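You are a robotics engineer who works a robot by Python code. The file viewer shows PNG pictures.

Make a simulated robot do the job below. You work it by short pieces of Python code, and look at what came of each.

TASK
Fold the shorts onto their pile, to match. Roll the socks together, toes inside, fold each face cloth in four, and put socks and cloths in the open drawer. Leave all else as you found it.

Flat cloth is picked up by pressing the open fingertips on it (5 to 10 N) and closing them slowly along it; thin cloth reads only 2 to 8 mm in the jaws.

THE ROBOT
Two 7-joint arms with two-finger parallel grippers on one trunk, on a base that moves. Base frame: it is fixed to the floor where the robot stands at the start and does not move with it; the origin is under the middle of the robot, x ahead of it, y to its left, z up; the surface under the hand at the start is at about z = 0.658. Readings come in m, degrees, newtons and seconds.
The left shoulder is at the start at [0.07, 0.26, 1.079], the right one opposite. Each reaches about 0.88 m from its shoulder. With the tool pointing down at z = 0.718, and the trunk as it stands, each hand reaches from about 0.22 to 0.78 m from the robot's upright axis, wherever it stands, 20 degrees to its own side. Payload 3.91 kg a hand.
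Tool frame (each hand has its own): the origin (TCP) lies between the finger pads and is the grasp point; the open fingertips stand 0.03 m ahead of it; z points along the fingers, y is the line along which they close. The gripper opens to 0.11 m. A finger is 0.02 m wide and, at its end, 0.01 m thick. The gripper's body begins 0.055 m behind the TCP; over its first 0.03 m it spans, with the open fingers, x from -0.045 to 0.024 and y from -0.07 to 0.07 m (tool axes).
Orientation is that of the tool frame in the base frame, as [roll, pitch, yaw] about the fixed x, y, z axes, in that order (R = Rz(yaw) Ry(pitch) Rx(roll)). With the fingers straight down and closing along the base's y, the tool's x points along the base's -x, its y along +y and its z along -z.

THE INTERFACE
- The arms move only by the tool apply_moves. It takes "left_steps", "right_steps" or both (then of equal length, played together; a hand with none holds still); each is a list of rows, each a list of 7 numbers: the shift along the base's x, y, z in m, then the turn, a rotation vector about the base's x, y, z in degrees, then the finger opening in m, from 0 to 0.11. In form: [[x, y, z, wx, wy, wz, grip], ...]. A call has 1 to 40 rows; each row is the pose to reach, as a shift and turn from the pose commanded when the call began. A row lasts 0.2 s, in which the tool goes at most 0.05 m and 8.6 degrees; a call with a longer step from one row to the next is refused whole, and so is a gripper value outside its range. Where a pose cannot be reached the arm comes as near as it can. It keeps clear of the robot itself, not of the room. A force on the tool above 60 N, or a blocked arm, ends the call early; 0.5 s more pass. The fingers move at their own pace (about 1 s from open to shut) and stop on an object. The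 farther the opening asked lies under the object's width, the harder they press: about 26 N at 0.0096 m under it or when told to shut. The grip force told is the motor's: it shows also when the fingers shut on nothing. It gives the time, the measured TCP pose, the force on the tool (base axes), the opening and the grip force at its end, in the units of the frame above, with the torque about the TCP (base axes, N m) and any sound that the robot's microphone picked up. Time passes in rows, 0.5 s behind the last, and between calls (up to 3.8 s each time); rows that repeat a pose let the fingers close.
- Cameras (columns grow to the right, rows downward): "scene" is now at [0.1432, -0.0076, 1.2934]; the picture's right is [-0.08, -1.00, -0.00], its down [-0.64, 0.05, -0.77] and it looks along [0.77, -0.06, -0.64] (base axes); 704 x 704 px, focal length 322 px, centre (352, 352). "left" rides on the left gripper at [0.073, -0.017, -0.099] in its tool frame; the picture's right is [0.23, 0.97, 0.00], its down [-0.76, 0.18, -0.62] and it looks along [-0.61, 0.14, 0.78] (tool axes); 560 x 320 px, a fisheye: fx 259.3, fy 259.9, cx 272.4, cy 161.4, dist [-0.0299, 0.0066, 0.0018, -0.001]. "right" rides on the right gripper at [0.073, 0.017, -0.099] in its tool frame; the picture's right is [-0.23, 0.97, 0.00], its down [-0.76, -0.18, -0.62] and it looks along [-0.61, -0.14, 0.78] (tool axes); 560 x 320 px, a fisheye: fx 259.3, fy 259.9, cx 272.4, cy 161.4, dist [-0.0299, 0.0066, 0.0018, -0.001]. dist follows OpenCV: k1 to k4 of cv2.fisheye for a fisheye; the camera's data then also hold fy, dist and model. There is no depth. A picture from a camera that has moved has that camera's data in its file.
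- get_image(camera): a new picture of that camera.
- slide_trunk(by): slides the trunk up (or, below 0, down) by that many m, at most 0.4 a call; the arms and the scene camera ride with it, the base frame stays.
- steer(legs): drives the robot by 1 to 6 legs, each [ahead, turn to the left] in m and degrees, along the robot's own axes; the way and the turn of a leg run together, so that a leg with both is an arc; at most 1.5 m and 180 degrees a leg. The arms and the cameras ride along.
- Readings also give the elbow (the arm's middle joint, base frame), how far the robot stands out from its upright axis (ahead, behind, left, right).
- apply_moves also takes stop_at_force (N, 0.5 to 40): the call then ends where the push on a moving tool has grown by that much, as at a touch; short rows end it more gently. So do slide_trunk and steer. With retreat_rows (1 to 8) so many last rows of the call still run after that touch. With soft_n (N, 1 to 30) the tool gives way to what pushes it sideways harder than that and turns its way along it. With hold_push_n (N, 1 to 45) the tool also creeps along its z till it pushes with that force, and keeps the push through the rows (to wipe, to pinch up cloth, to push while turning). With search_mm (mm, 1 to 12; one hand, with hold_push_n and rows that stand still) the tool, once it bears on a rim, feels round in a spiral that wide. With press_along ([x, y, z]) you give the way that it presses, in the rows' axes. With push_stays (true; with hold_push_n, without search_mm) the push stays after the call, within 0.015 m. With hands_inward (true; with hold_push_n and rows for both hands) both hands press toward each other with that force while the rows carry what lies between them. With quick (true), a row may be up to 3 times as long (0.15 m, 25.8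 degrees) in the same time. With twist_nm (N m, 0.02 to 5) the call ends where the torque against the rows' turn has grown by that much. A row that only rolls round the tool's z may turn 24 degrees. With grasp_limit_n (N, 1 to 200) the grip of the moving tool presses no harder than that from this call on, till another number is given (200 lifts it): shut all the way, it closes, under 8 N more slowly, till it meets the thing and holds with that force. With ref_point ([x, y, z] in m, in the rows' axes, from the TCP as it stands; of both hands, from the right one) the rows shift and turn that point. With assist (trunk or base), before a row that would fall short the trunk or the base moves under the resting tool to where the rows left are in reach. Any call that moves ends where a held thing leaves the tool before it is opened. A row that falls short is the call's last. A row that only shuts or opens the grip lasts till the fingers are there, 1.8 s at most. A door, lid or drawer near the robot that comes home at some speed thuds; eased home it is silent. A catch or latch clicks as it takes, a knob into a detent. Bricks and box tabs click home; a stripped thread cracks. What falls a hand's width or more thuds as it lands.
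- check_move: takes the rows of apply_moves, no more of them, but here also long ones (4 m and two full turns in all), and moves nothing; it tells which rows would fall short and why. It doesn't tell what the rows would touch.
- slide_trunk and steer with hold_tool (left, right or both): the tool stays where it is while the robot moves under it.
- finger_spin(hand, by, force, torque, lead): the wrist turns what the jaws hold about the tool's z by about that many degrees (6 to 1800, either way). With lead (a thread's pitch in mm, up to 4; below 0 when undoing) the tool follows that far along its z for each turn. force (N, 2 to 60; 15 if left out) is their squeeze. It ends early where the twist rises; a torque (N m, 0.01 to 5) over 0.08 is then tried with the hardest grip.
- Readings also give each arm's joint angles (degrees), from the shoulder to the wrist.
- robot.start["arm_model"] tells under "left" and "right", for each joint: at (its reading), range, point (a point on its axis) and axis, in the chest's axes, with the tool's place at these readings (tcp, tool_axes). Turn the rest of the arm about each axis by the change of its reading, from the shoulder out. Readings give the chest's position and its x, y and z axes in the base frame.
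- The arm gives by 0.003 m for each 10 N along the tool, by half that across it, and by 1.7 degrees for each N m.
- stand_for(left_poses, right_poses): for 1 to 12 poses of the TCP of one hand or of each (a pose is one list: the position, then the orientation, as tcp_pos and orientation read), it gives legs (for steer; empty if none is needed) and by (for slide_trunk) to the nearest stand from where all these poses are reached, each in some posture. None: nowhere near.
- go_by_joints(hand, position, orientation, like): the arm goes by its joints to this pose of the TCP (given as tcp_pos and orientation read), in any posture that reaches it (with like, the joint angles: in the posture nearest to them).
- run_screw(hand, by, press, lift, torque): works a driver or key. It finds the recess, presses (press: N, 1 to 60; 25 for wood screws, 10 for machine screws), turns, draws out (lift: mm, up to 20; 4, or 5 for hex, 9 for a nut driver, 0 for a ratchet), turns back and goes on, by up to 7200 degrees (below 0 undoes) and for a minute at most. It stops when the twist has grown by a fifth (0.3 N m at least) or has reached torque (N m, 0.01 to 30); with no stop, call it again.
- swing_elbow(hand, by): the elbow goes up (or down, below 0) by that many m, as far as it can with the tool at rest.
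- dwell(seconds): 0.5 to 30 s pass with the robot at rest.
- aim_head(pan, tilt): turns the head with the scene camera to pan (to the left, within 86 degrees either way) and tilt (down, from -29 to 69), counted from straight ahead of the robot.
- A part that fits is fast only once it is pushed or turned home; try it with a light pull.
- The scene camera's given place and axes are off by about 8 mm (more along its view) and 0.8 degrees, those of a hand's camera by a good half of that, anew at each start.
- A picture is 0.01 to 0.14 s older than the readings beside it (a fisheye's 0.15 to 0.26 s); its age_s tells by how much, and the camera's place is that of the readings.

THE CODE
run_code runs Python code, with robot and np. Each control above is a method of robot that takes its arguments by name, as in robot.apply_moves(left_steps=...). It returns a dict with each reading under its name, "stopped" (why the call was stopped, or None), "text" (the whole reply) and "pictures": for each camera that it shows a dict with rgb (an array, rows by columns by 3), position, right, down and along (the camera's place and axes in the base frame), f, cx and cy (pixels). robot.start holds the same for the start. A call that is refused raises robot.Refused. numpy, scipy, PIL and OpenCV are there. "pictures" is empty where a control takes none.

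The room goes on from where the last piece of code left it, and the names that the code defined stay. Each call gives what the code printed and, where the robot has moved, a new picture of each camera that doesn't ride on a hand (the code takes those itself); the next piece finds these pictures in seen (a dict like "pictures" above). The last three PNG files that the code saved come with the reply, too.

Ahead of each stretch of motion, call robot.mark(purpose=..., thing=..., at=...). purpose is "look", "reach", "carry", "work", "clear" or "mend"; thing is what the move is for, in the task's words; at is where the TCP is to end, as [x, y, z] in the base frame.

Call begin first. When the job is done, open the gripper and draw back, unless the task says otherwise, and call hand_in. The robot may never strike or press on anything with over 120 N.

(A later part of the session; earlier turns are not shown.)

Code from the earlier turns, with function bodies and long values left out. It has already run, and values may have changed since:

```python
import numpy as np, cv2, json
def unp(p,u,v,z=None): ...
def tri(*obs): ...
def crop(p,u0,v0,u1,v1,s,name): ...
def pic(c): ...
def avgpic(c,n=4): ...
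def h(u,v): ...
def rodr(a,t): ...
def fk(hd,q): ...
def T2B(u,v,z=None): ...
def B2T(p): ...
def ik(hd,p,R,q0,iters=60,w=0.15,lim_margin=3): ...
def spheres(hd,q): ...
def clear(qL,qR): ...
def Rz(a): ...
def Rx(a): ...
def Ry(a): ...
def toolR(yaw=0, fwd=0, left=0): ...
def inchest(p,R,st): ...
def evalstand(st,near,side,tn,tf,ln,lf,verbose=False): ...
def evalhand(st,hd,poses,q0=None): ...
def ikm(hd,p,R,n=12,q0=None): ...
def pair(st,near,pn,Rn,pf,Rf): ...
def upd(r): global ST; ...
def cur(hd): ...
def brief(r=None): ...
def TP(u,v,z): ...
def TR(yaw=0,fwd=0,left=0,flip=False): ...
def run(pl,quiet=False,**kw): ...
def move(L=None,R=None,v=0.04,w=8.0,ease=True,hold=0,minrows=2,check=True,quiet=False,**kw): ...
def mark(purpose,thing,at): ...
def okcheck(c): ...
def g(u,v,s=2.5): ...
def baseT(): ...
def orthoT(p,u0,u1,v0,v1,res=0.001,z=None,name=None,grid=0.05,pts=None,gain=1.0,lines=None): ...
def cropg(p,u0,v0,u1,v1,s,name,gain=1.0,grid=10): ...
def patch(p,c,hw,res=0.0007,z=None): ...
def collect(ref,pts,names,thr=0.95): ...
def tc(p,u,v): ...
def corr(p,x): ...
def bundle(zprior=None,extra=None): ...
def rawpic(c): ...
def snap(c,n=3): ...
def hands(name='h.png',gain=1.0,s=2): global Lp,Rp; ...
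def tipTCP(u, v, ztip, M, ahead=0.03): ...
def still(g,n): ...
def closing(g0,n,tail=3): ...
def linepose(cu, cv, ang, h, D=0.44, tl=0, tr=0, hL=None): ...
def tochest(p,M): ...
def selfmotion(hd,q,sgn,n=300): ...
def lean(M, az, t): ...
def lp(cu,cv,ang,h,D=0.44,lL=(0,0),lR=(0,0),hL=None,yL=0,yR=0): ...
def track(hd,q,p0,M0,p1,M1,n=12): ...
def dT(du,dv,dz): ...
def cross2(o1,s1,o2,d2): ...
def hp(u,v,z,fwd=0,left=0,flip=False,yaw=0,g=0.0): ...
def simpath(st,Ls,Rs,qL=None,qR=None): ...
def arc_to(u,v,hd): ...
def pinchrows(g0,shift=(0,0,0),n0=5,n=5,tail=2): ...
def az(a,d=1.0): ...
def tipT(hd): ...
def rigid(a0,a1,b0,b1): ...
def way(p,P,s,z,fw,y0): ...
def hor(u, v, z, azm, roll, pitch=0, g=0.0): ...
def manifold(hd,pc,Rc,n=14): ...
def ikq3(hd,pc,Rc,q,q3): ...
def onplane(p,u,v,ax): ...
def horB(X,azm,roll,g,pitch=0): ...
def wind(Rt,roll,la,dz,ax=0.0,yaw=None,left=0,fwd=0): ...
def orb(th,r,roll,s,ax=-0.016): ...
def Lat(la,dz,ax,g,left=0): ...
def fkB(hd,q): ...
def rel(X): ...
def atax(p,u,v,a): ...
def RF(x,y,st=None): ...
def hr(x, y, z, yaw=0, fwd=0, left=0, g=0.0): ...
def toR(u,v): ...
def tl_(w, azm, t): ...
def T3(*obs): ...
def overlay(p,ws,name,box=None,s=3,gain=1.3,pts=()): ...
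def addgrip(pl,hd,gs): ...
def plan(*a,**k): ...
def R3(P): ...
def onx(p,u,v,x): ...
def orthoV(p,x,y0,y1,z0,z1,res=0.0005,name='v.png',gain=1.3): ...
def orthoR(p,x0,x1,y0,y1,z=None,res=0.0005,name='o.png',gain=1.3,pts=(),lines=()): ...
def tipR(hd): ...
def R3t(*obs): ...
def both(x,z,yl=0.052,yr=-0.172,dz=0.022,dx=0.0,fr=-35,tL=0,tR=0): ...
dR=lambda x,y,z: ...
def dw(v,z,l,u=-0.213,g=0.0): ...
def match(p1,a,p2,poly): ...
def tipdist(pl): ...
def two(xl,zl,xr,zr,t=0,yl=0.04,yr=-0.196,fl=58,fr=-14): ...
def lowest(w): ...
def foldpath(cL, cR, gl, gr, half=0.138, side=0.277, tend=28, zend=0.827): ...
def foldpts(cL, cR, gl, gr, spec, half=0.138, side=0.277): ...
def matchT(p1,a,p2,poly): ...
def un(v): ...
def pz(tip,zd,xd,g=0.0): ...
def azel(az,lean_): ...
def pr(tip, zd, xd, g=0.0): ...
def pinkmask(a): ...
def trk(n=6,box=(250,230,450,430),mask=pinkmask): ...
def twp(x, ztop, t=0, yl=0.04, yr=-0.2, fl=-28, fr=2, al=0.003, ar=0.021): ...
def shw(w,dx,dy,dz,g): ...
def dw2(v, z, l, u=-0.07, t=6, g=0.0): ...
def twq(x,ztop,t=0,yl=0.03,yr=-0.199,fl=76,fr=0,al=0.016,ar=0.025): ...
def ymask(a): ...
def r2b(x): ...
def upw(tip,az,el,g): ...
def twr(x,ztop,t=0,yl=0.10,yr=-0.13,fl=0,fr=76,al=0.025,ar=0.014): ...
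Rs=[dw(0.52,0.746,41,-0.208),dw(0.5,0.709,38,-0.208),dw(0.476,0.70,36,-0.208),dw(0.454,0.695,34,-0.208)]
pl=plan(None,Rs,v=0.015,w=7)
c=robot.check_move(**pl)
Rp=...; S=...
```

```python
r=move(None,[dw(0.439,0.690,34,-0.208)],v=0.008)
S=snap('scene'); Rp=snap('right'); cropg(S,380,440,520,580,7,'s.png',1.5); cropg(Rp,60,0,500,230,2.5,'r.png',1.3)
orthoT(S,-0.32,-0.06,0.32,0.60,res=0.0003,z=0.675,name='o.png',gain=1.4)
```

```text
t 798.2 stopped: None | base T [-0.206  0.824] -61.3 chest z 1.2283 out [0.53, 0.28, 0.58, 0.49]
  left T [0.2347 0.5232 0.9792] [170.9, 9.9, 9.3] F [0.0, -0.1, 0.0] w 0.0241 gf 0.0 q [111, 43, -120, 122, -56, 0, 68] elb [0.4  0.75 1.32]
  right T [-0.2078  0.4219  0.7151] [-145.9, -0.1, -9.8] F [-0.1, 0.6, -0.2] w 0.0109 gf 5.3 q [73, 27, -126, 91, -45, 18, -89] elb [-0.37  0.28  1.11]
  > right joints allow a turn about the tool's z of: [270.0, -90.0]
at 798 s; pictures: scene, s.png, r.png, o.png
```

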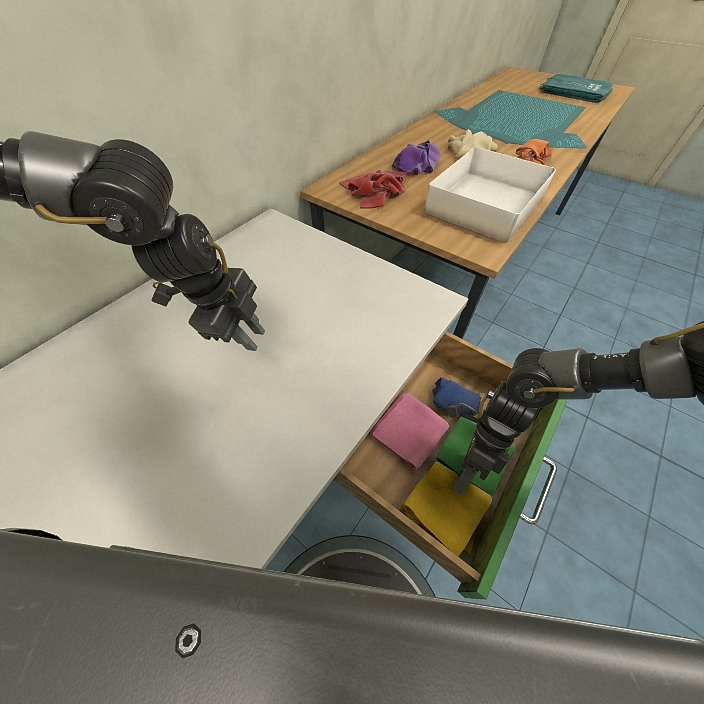

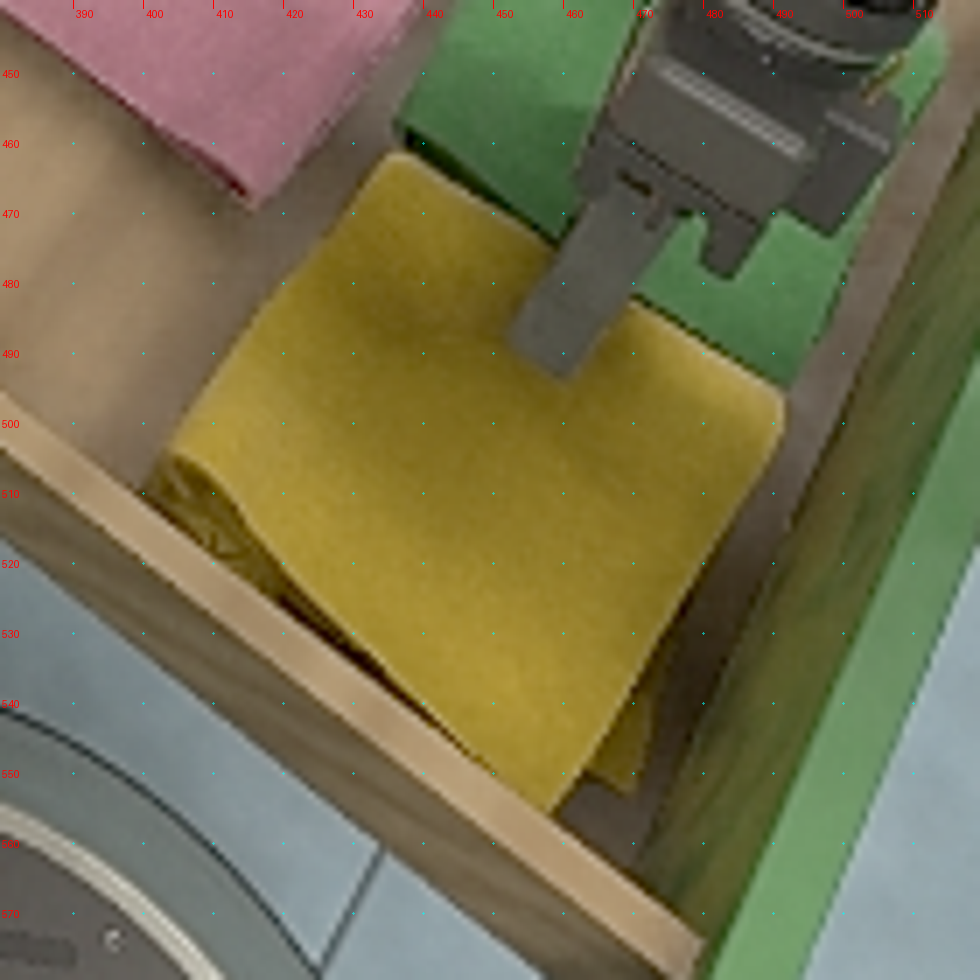

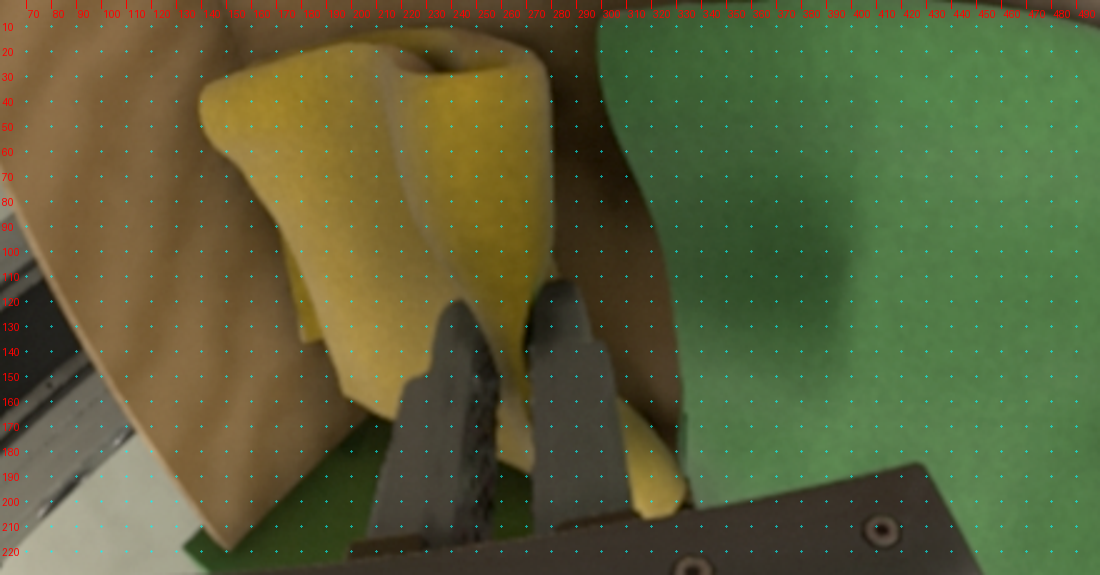

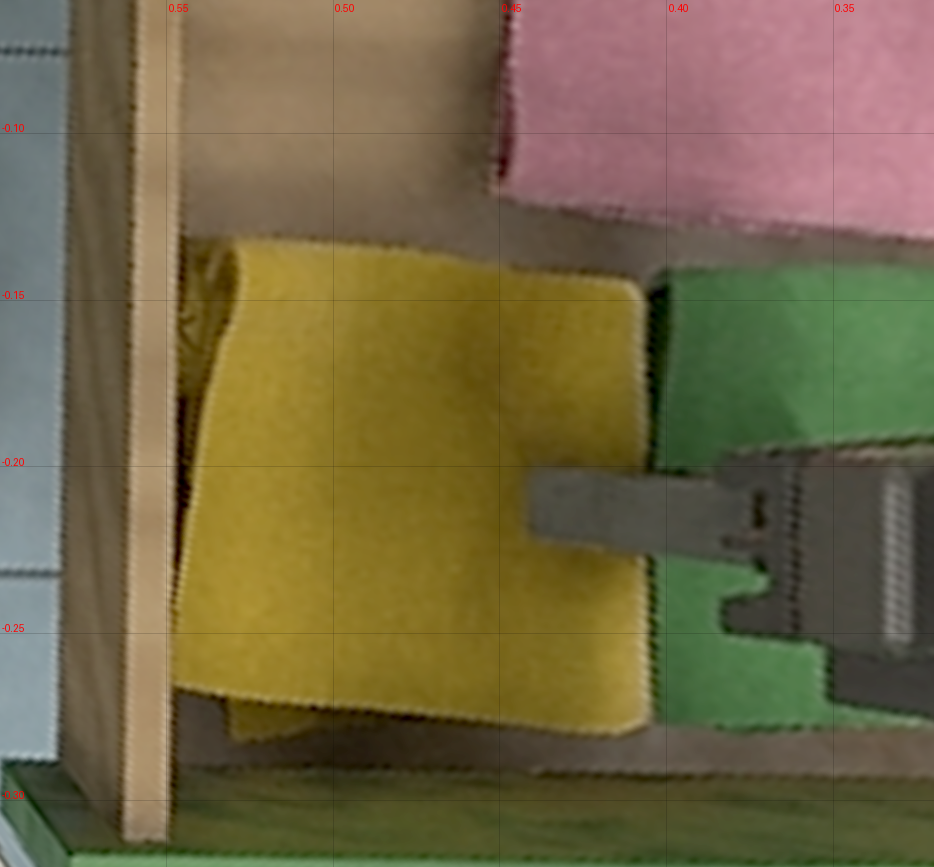

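```python
Rp=snap('right',6); S=snap('scene',6)
cropg(Rp,120,0,260,200,6,'r.png',1.5); cropg(S,392,492,492,572,11,'s.png',1.9)
def onv(p,uv,v):
    best=None
    for z in np.arange(0.655,0.76,0.0005):
        X=B2T(unp(p,*uv,z))
        if best is None or abs(X[1]-v)<abs(best[1]-v): best=X
    return best.round(3)
for uv in [(196,157),(180,136),(172,90),(139,40),(210,167),(226,30)]:
    print(uv,[np.round(B2T(unp(Rp,*uv,z)),3) for z in (0.662,0.672,0.685)],onv(Rp,uv,0.562))
print(B2T(np.array(Rp['position'])))
```

```text
(196, 157) [array([-0.286,  0.587,  0.662]), array([-0.273,  0.568,  0.672]), array([-0.257,  0.543,  0.685])] [-0.269  0.562  0.675]
(180, 136) [array([-0.257,  0.601,  0.662]), array([-0.247,  0.581,  0.672]), array([-0.233,  0.555,  0.685])] [-0.237  0.562  0.681]
(172, 90) [array([-0.195,  0.574,  0.662]), array([-0.19 ,  0.556,  0.672]), array([-0.183,  0.532,  0.685])] [-0.192  0.562  0.668]
(139, 40) [array([-0.134,  0.6  ,  0.662]), array([-0.133,  0.58 ,  0.672]), array([-0.133,  0.554,  0.685])] [-0.133  0.562  0.681]
(210, 167) [array([-0.296,  0.566,  0.662]), array([-0.283,  0.549,  0.672]), array([-0.265,  0.526,  0.685])] [-0.292  0.562  0.664]
(226, 30) [array([-0.147,  0.474,  0.662]), array([-0.146,  0.464,  0.672]), array([-0.144,  0.451,  0.685])] [-0.148  0.481  0.655]
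[-0.12729382  0.34511469  0.78903521]
at 798 s; pictures: r.png, s.png
```

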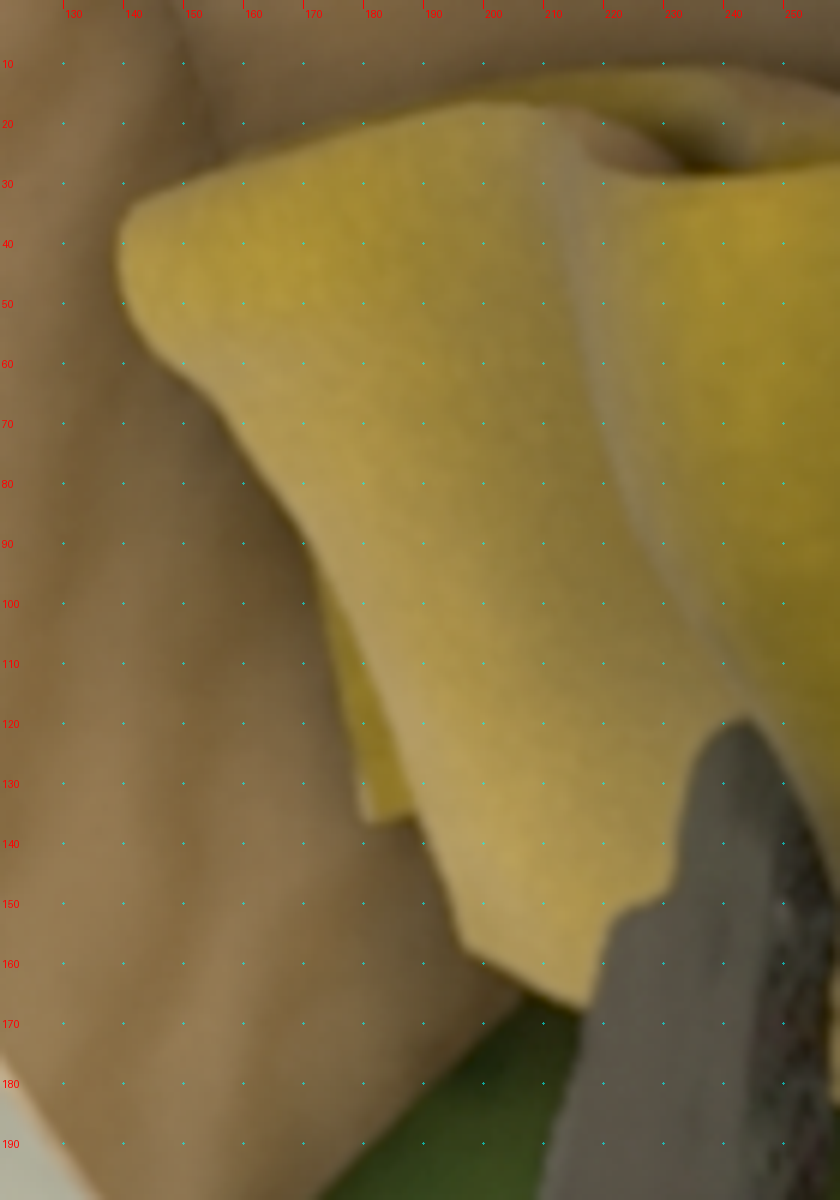

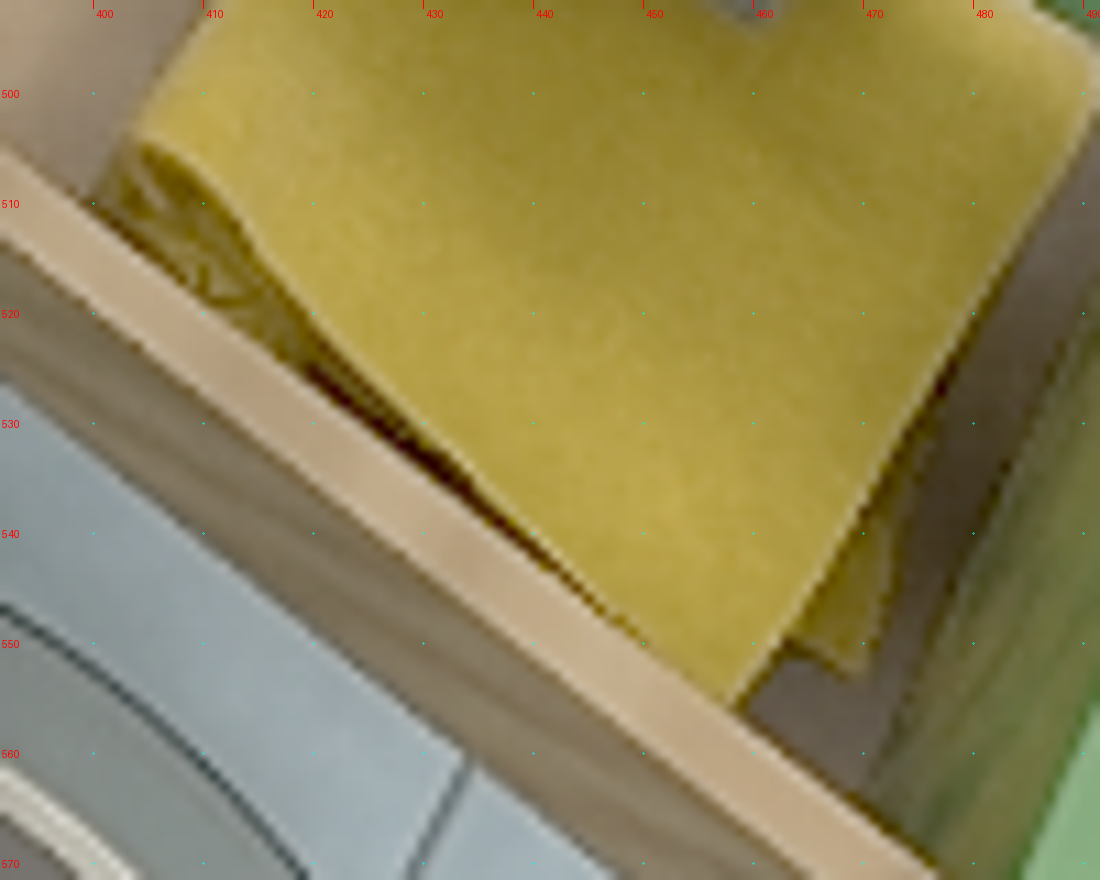

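```python
mark('mend','yellow face cloth',dw(0.426,0.715,36,-0.208)[0])
r=move(None,[dw(0.435,0.705,35,-0.208),dw(0.424,0.714,36,-0.208)],v=0.01)
Rp=snap('right',4); S=snap('scene',4)
cropg(Rp,110,0,350,220,4.5,'r.png',1.4); cropg(S,392,450,502,572,9,'s.png',1.8)
orthoT(S,-0.32,-0.06,0.32,0.60,res=0.0003,z=0.67,name='o.png',gain=1.5)
```

```text
t 799.5 stopped: None | base T [-0.206  0.824] -61.3 chest z 1.2283 out [0.54, 0.28, 0.58, 0.5]
  left T [0.2347 0.5231 0.9792] [170.9, 9.9, 9.3] F [0.0, 0.0, 0.0] w 0.0241 gf 0.1 q [111, 43, -120, 122, -56, 0, 68] elb [0.4  0.75 1.32]
  right T [-0.2079  0.4064  0.7386] [-144.6, 0.0, -9.8] F [0.0, 0.5, -0.2] w 0.0109 gf 5.2 q [76, 28, -126, 92, -47, 22, -89] elb [-0.38  0.27  1.13]
  > right joints allow a turn about the tool's z of: [270.0, -90.0]
at 800 s; pictures: scene, r.png, s.png, o.png
```

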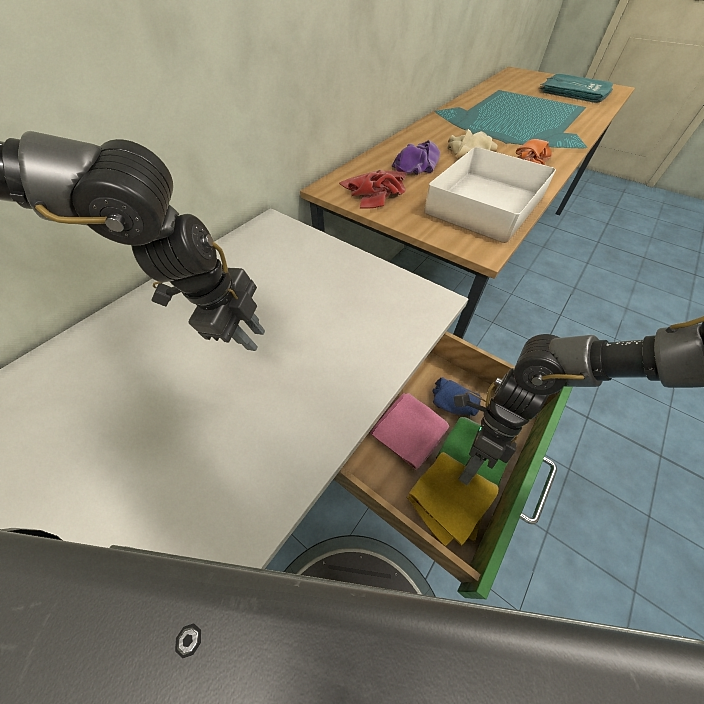

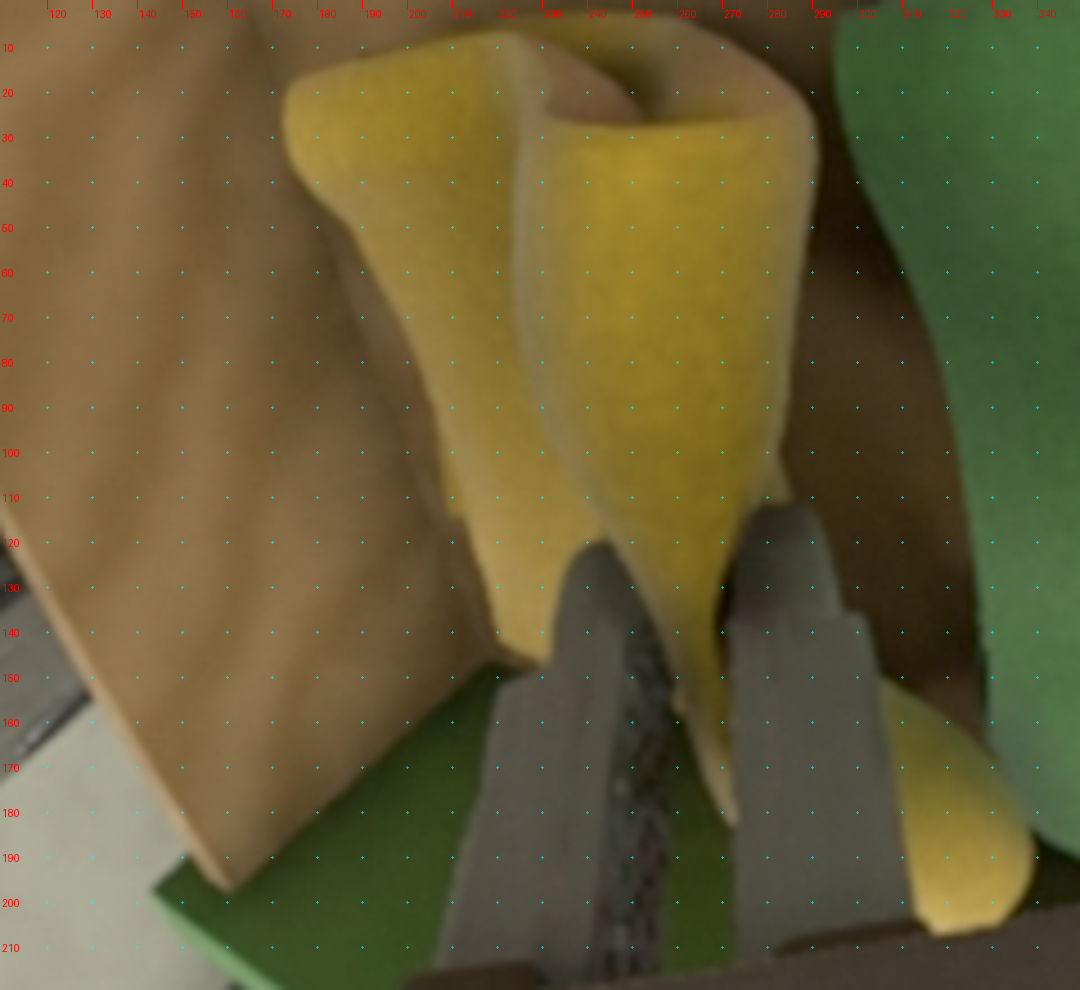

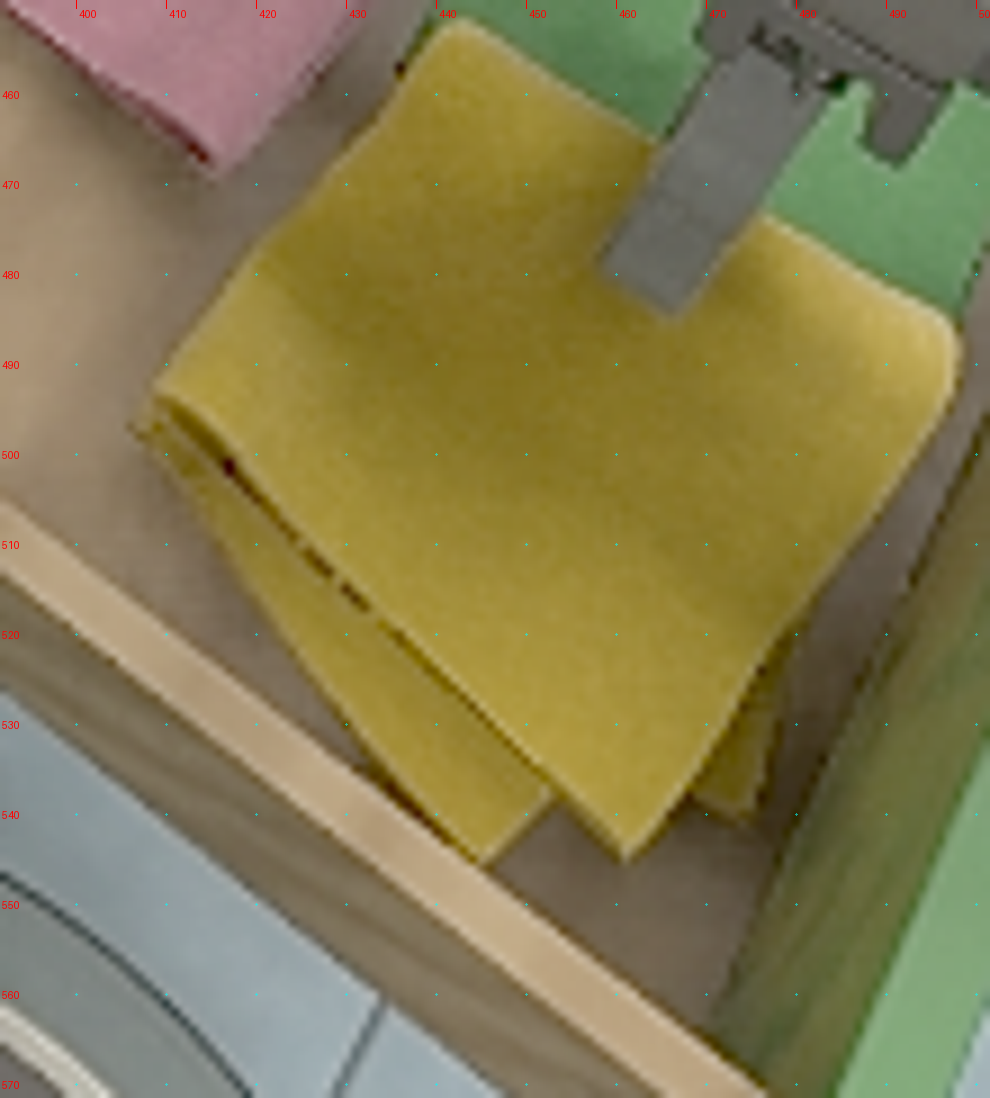

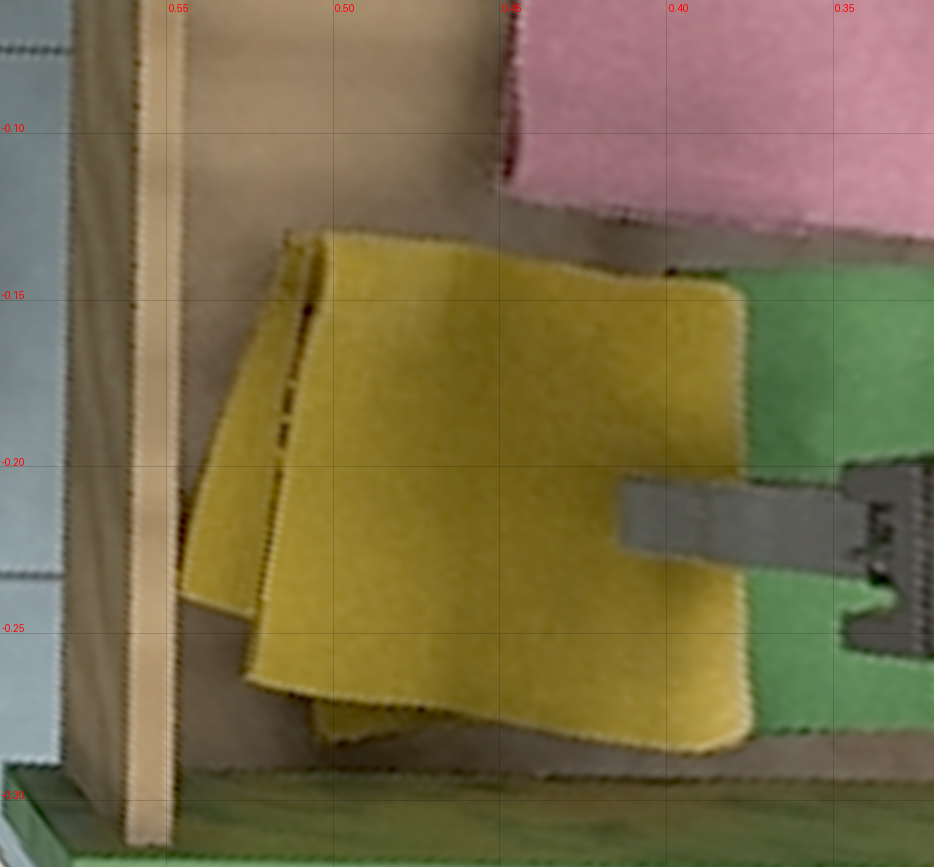

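```python
Rs=[dw(0.445,0.765,28,-0.208),dw(0.465,0.85,15,-0.205),dw(0.47,0.96,3,-0.16),hr(0.45,-0.03,1.04,yaw=80),hr(0.46,0.02,1.06,yaw=90)]
Ls=[hr(0.48,0.237,0.955,yaw=83,fwd=-14,left=-8,g=0.03),hr(0.475,0.24,0.975,yaw=85,fwd=-30,left=-6,g=0.04),hr(0.47,0.235,1.0,yaw=87,fwd=-52,left=-3,g=0.055),hr(0.465,0.21,1.015,yaw=89,fwd=-74,g=0.07),hr(0.46,0.175,1.02,yaw=90,fwd=-86,g=0.075)]
pl=plan(Ls,Rs,v=0.026,w=7); c=robot.check_move(**pl); print(len(pl['right_steps']),c['text'][:400]); print(lowest(Ls[-1]))
simpath((*baseT(),1.228),Ls,Rs,np.array([111,43,-120,122,-56,0,68.]),np.array([76,28,-126,92,-47,22,-89.]))
if okcheck(c):
    mark('mend','yellow face cloth',Rs[-1][0]); r=run(pl)
```

```text
21 every row is in reach
(array([0.425, 0.296, 0.935]), np.float64(1.071))
 l [111, 45, -119, 121, -54, 4, 66] e0.000/0 d0.393 elb[0.41 0.77 1.32] r [82, 32, -123, 109, -50, 9, -78] e0.000/0 d0.444 elb[-0.4   0.26  1.17] [0.359 0.169]
 l [109, 56, -117, 117, -46, 16, 58] e0.000/0 d0.410 elb[0.43 0.83 1.29] r [94, 29, -120, 131, -57, -3, -54] e0.000/0 d0.345 elb[-0.37  0.26  1.23] [0.34  0.129]
 l [101, 64, -114, 112, -33, 33, 55] e0.000/0 d0.439 elb[0.43 0.88 1.25] r [111, 16, -111, 140, -63, 4, -30] e0.000/0 d0.304 elb[-0.3   0.29  1.35] [0.299 0.124]
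 l [86, 66, -110, 108, -10, 44, 61] e0.000/0 d0.456 elb[0.43 0.89 1.21] r [119, 4, -108, 107, -66, 23, -67] e0.000/0 d0.446 elb[-0.24  0.34  1.4 ] [0.197 0.161]
 l [75, 64, -107, 109, 5, 44, 64] e0.000/0 d0.455 elb[0.43 0.88 1.17] r [121, -3, -108, 97, -66, 28, -78] e0.000/0 d0.483 elb[-0.2   0.38  1.42] [0.15  0.144]
t 804.4 stopped: None | base T [-0.206  0.824] -61.3 chest z 1.2276 out [0.52, 0.28, 0.66, 0.32]
  left T [0.1954 0.5195 1.0228] [178.0, 86.2, 16.8] F [1.1, 0.9, 0.2] w 0.0742 gf 0.0 q [74, 64, -105, 109, 4, 44, 64] elb [0.43 0.88 1.17]
  right T [0.0328 0.4305 1.0897] [-179.7, 0.0, 18.5] F [-0.2, 0.6, -0.7] w 0.0105 gf 4.6 q [122, -4, -109, 98, -64, 30, -77] elb [-0.2   0.38  1.42]
  > left joints allow a turn about the tool's z of: [240.0, -110.0]
  > right joints allow a turn about the tool's z of: [250.0, -100.0]
at 805 s; pictures: scene
```

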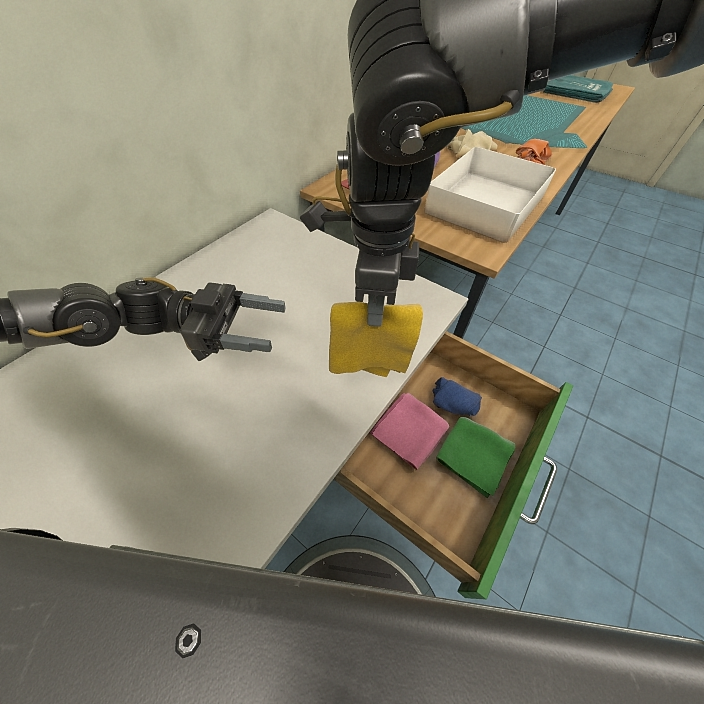

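```python
S=snap('scene',4); Lp=snap('left',4); Rp=snap('right',4)
cropg(S,315,290,435,390,9,'s.png',1.2); cropg(Lp,190,30,360,215,6,'l.png',1.2); cropg(Rp,150,0,380,220,4,'r.png',1.1)
print(tipR('left'),tipR('right'))
```

```text
[0.4602 0.1756 1.0208] [0.46   0.0202 1.0597]
at 805 s; pictures: s.png, l.png, r.png
```

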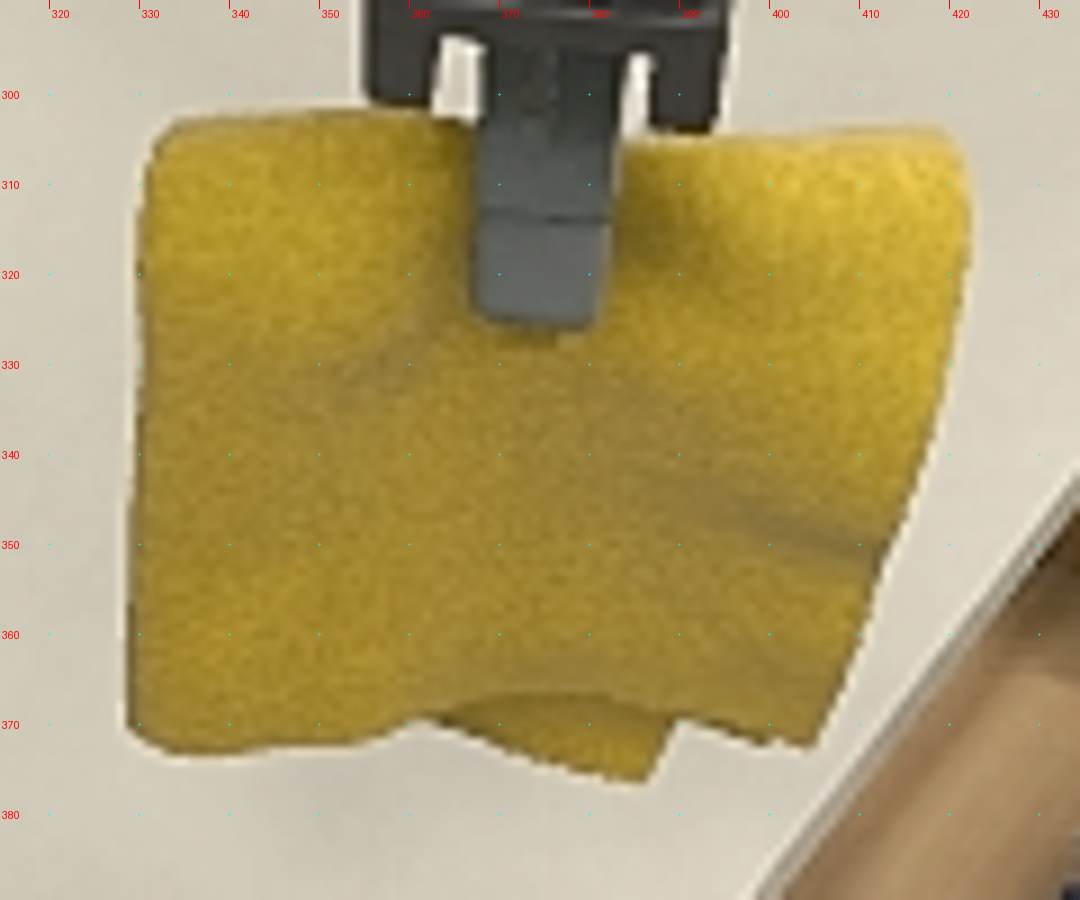

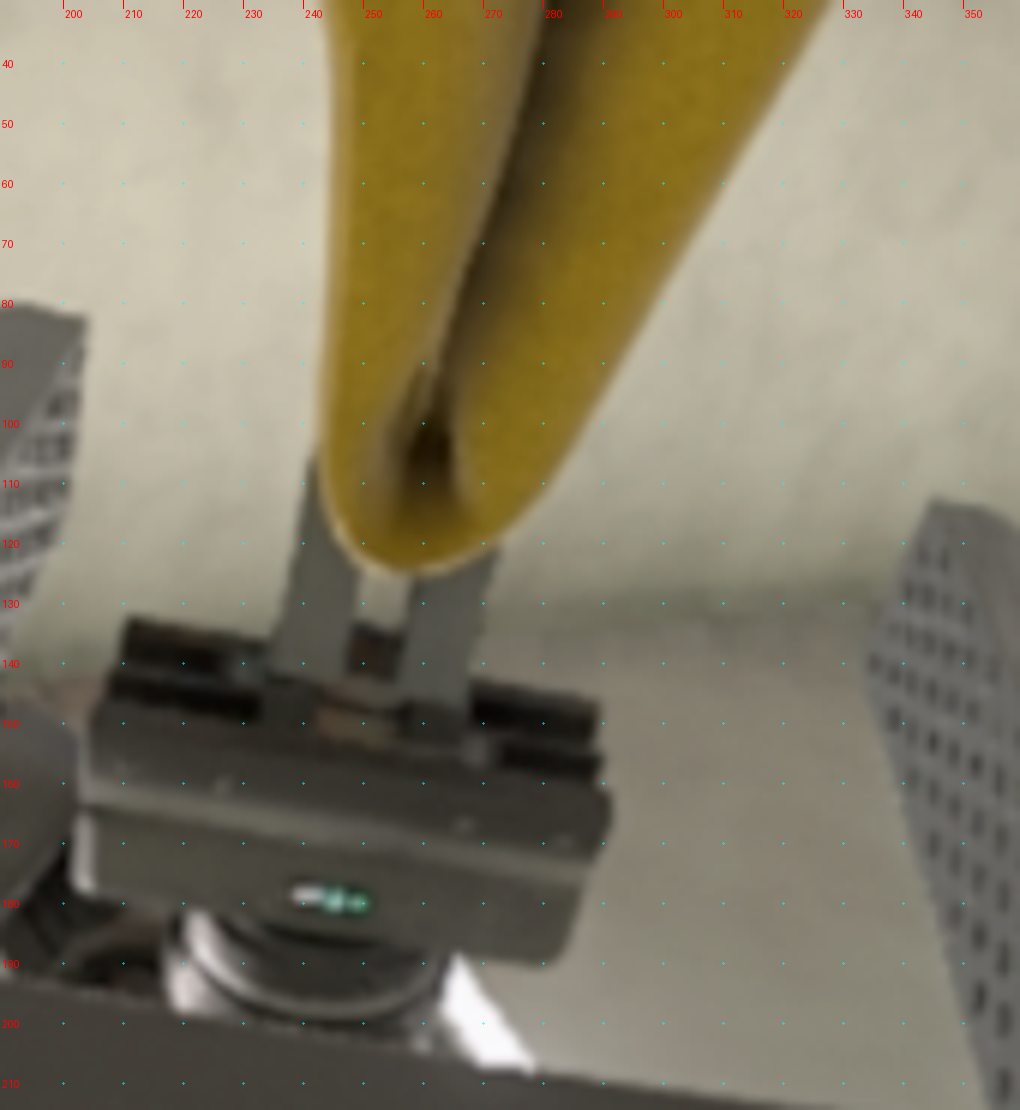

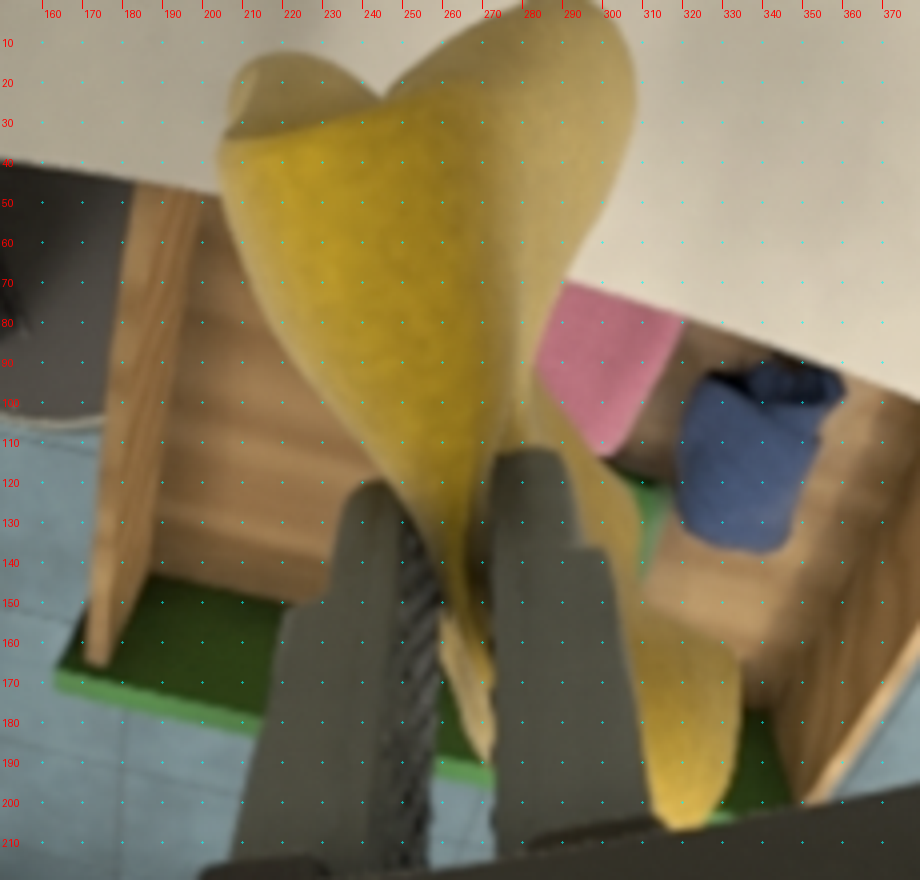

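```python
def ony(p,uv,y):
    o=np.array(p['position']); X1=unp(p,*uv,o[2]+0.1); X2=unp(p,*uv,o[2]-0.1)
    a,b=R3(X1),R3(X2); t=(y-a[1])/(b[1]-a[1]); return (a+t*(b-a)).round(4)
def onx(p,uv,x):
    o=np.array(p['position']); a=R3(o); b=R3(unp(p,*uv,0.9)); t=(x-a[0])/(b[0]-a[0]); return (a+t*(b-a)).round(4)
for uv in [(331,305),(330,325),(329.5,345),(328.7,368),(333,373),(404.5,372.5),(421,305)]: print(uv,onx(S,uv,0.45),onx(S,uv,0.46))
cropg(Lp,190,0,380,140,6,'l.png',1.2)
G=np.array([0.463,0.054,1.022])
grip=hr(*G,yaw=90,fwd=-88,g=0.075)
overlay(Lp,[grip],'o2.png',box=(150,0,420,200),s=4,gain=1.2)
overlay(S,[grip],'o1.png',box=(225,280,435,390),s=5,gain=1.2)
```

```text
(331, 305) [0.45   0.082  1.0892] [0.46   0.0843 1.0789]
(330, 325) [0.45   0.086  1.0461] [0.46   0.0885 1.0344]
(329.5, 345) [0.45   0.0899 0.9958] [0.46   0.0925 0.9826]
(328.7, 368) [0.45   0.0956 0.9265] [0.46   0.0983 0.9111]
(333, 373) [0.45   0.0885 0.9112] [0.46   0.091  0.8953]
(404.5, 372.5) [ 0.45   -0.0399  0.9386] [ 0.46   -0.0415  0.9235]
(421, 305) [ 0.45   -0.0409  1.105 ] [ 0.46   -0.0425  1.0952]
at 805 s; pictures: l.png, o2.png, o1.png
```

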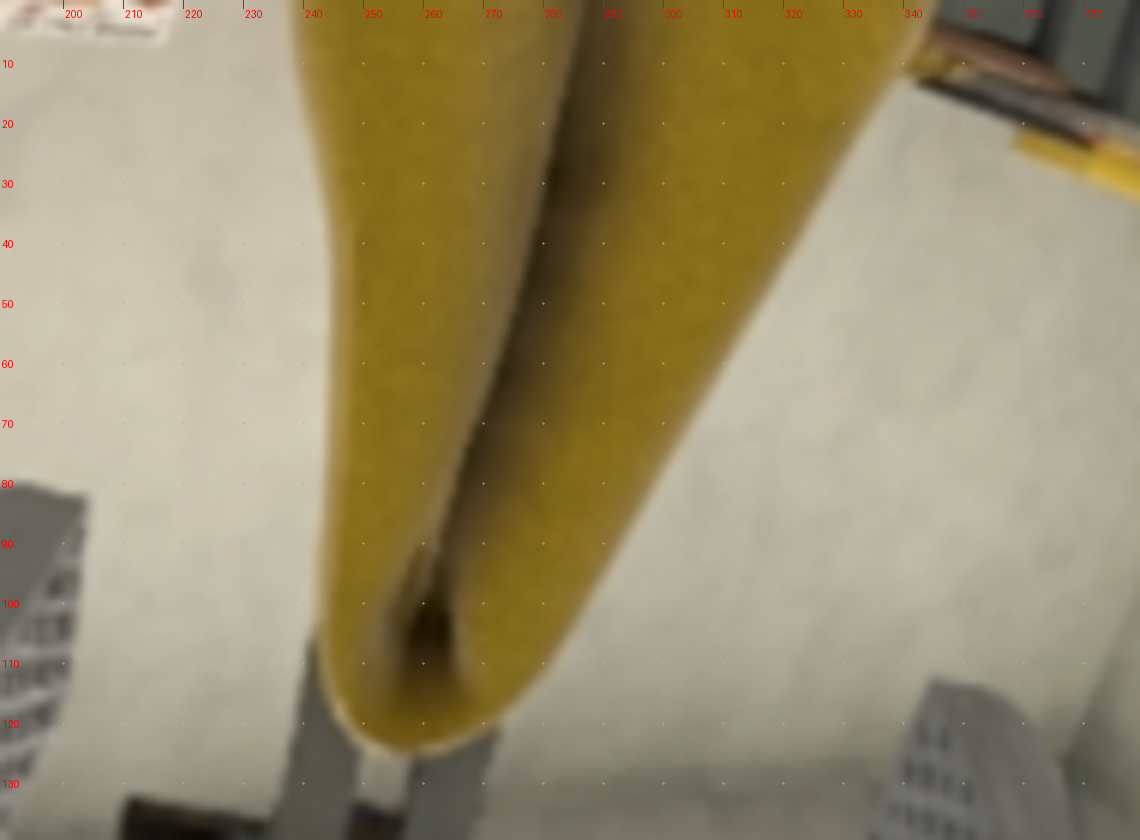

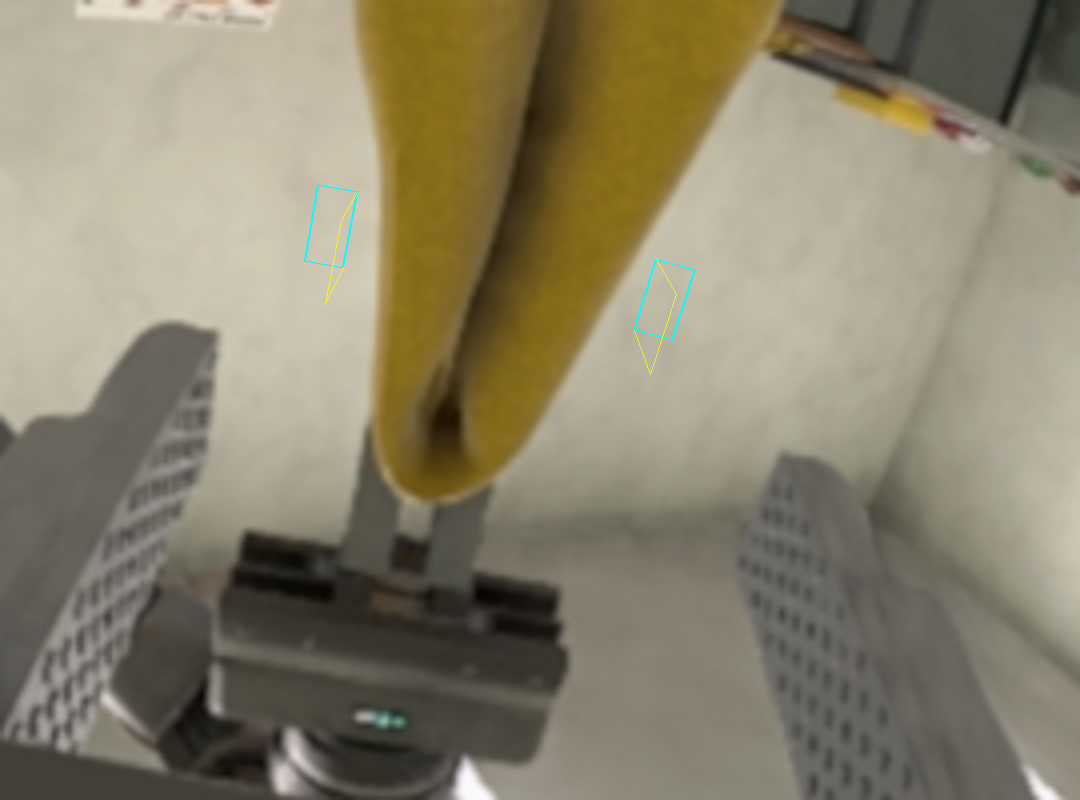

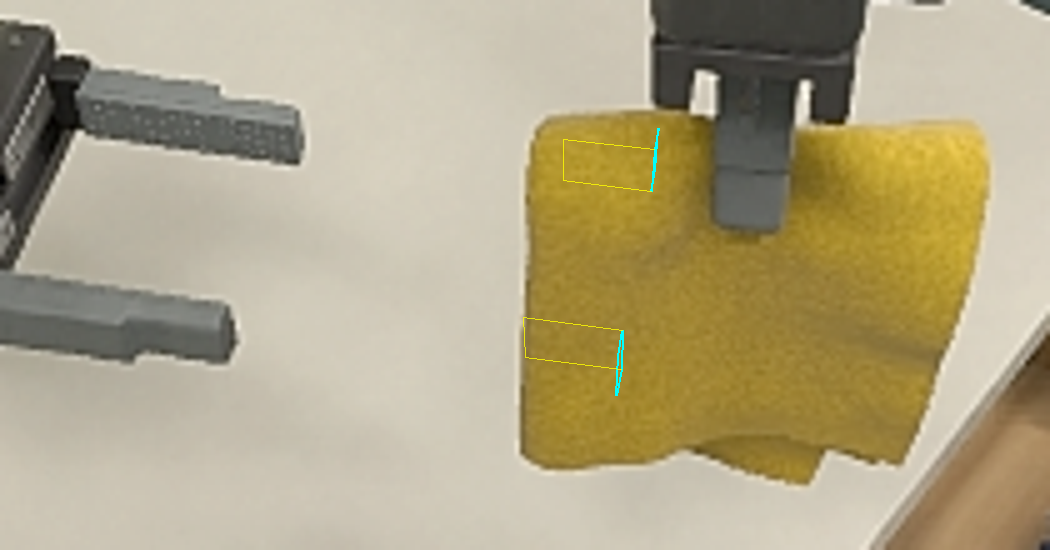

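```python
mark('mend','yellow face cloth',grip[0])
pl=plan([grip],None,v=0.022); pl=addgrip(pl,'left',[0.06,0.045,0.03,0.015,0.0]); r=run(pl,grasp_limit_n=8)
S=snap('scene',3); Lp=snap('left',3); Rp=snap('right',3)
cropg(S,295,290,435,390,8,'s.png',1.2); cropg(Lp,170,0,400,215,4,'l.png',1.2); cropg(Rp,150,0,380,220,4,'r.png',1.1)
```

```text
t 812.6 stopped: None | base T [-0.206  0.824] -61.3 chest z 1.2278 out [0.52, 0.28, 0.6, 0.32]
  left T [0.0896 0.4591 1.0222] [-172.5, 88.1, 26.4] F [0.6, 1.0, 0.2] w 0.0129 gf 7.0 q [72, 50, -104, 112, 8, 27, 65] elb [0.41 0.8  1.14]
  right T [0.0329 0.4307 1.0895] [-179.7, 0.0, 18.4] F [-0.1, 0.5, -0.7] w 0.0105 gf 4.7 q [122, -4, -109, 98, -64, 29, -77] elb [-0.2   0.38  1.42]
  > left joints allow a turn about the tool's z of: [240.0, -110.0]
at 813 s; pictures: scene, s.png, l.png, r.png
```

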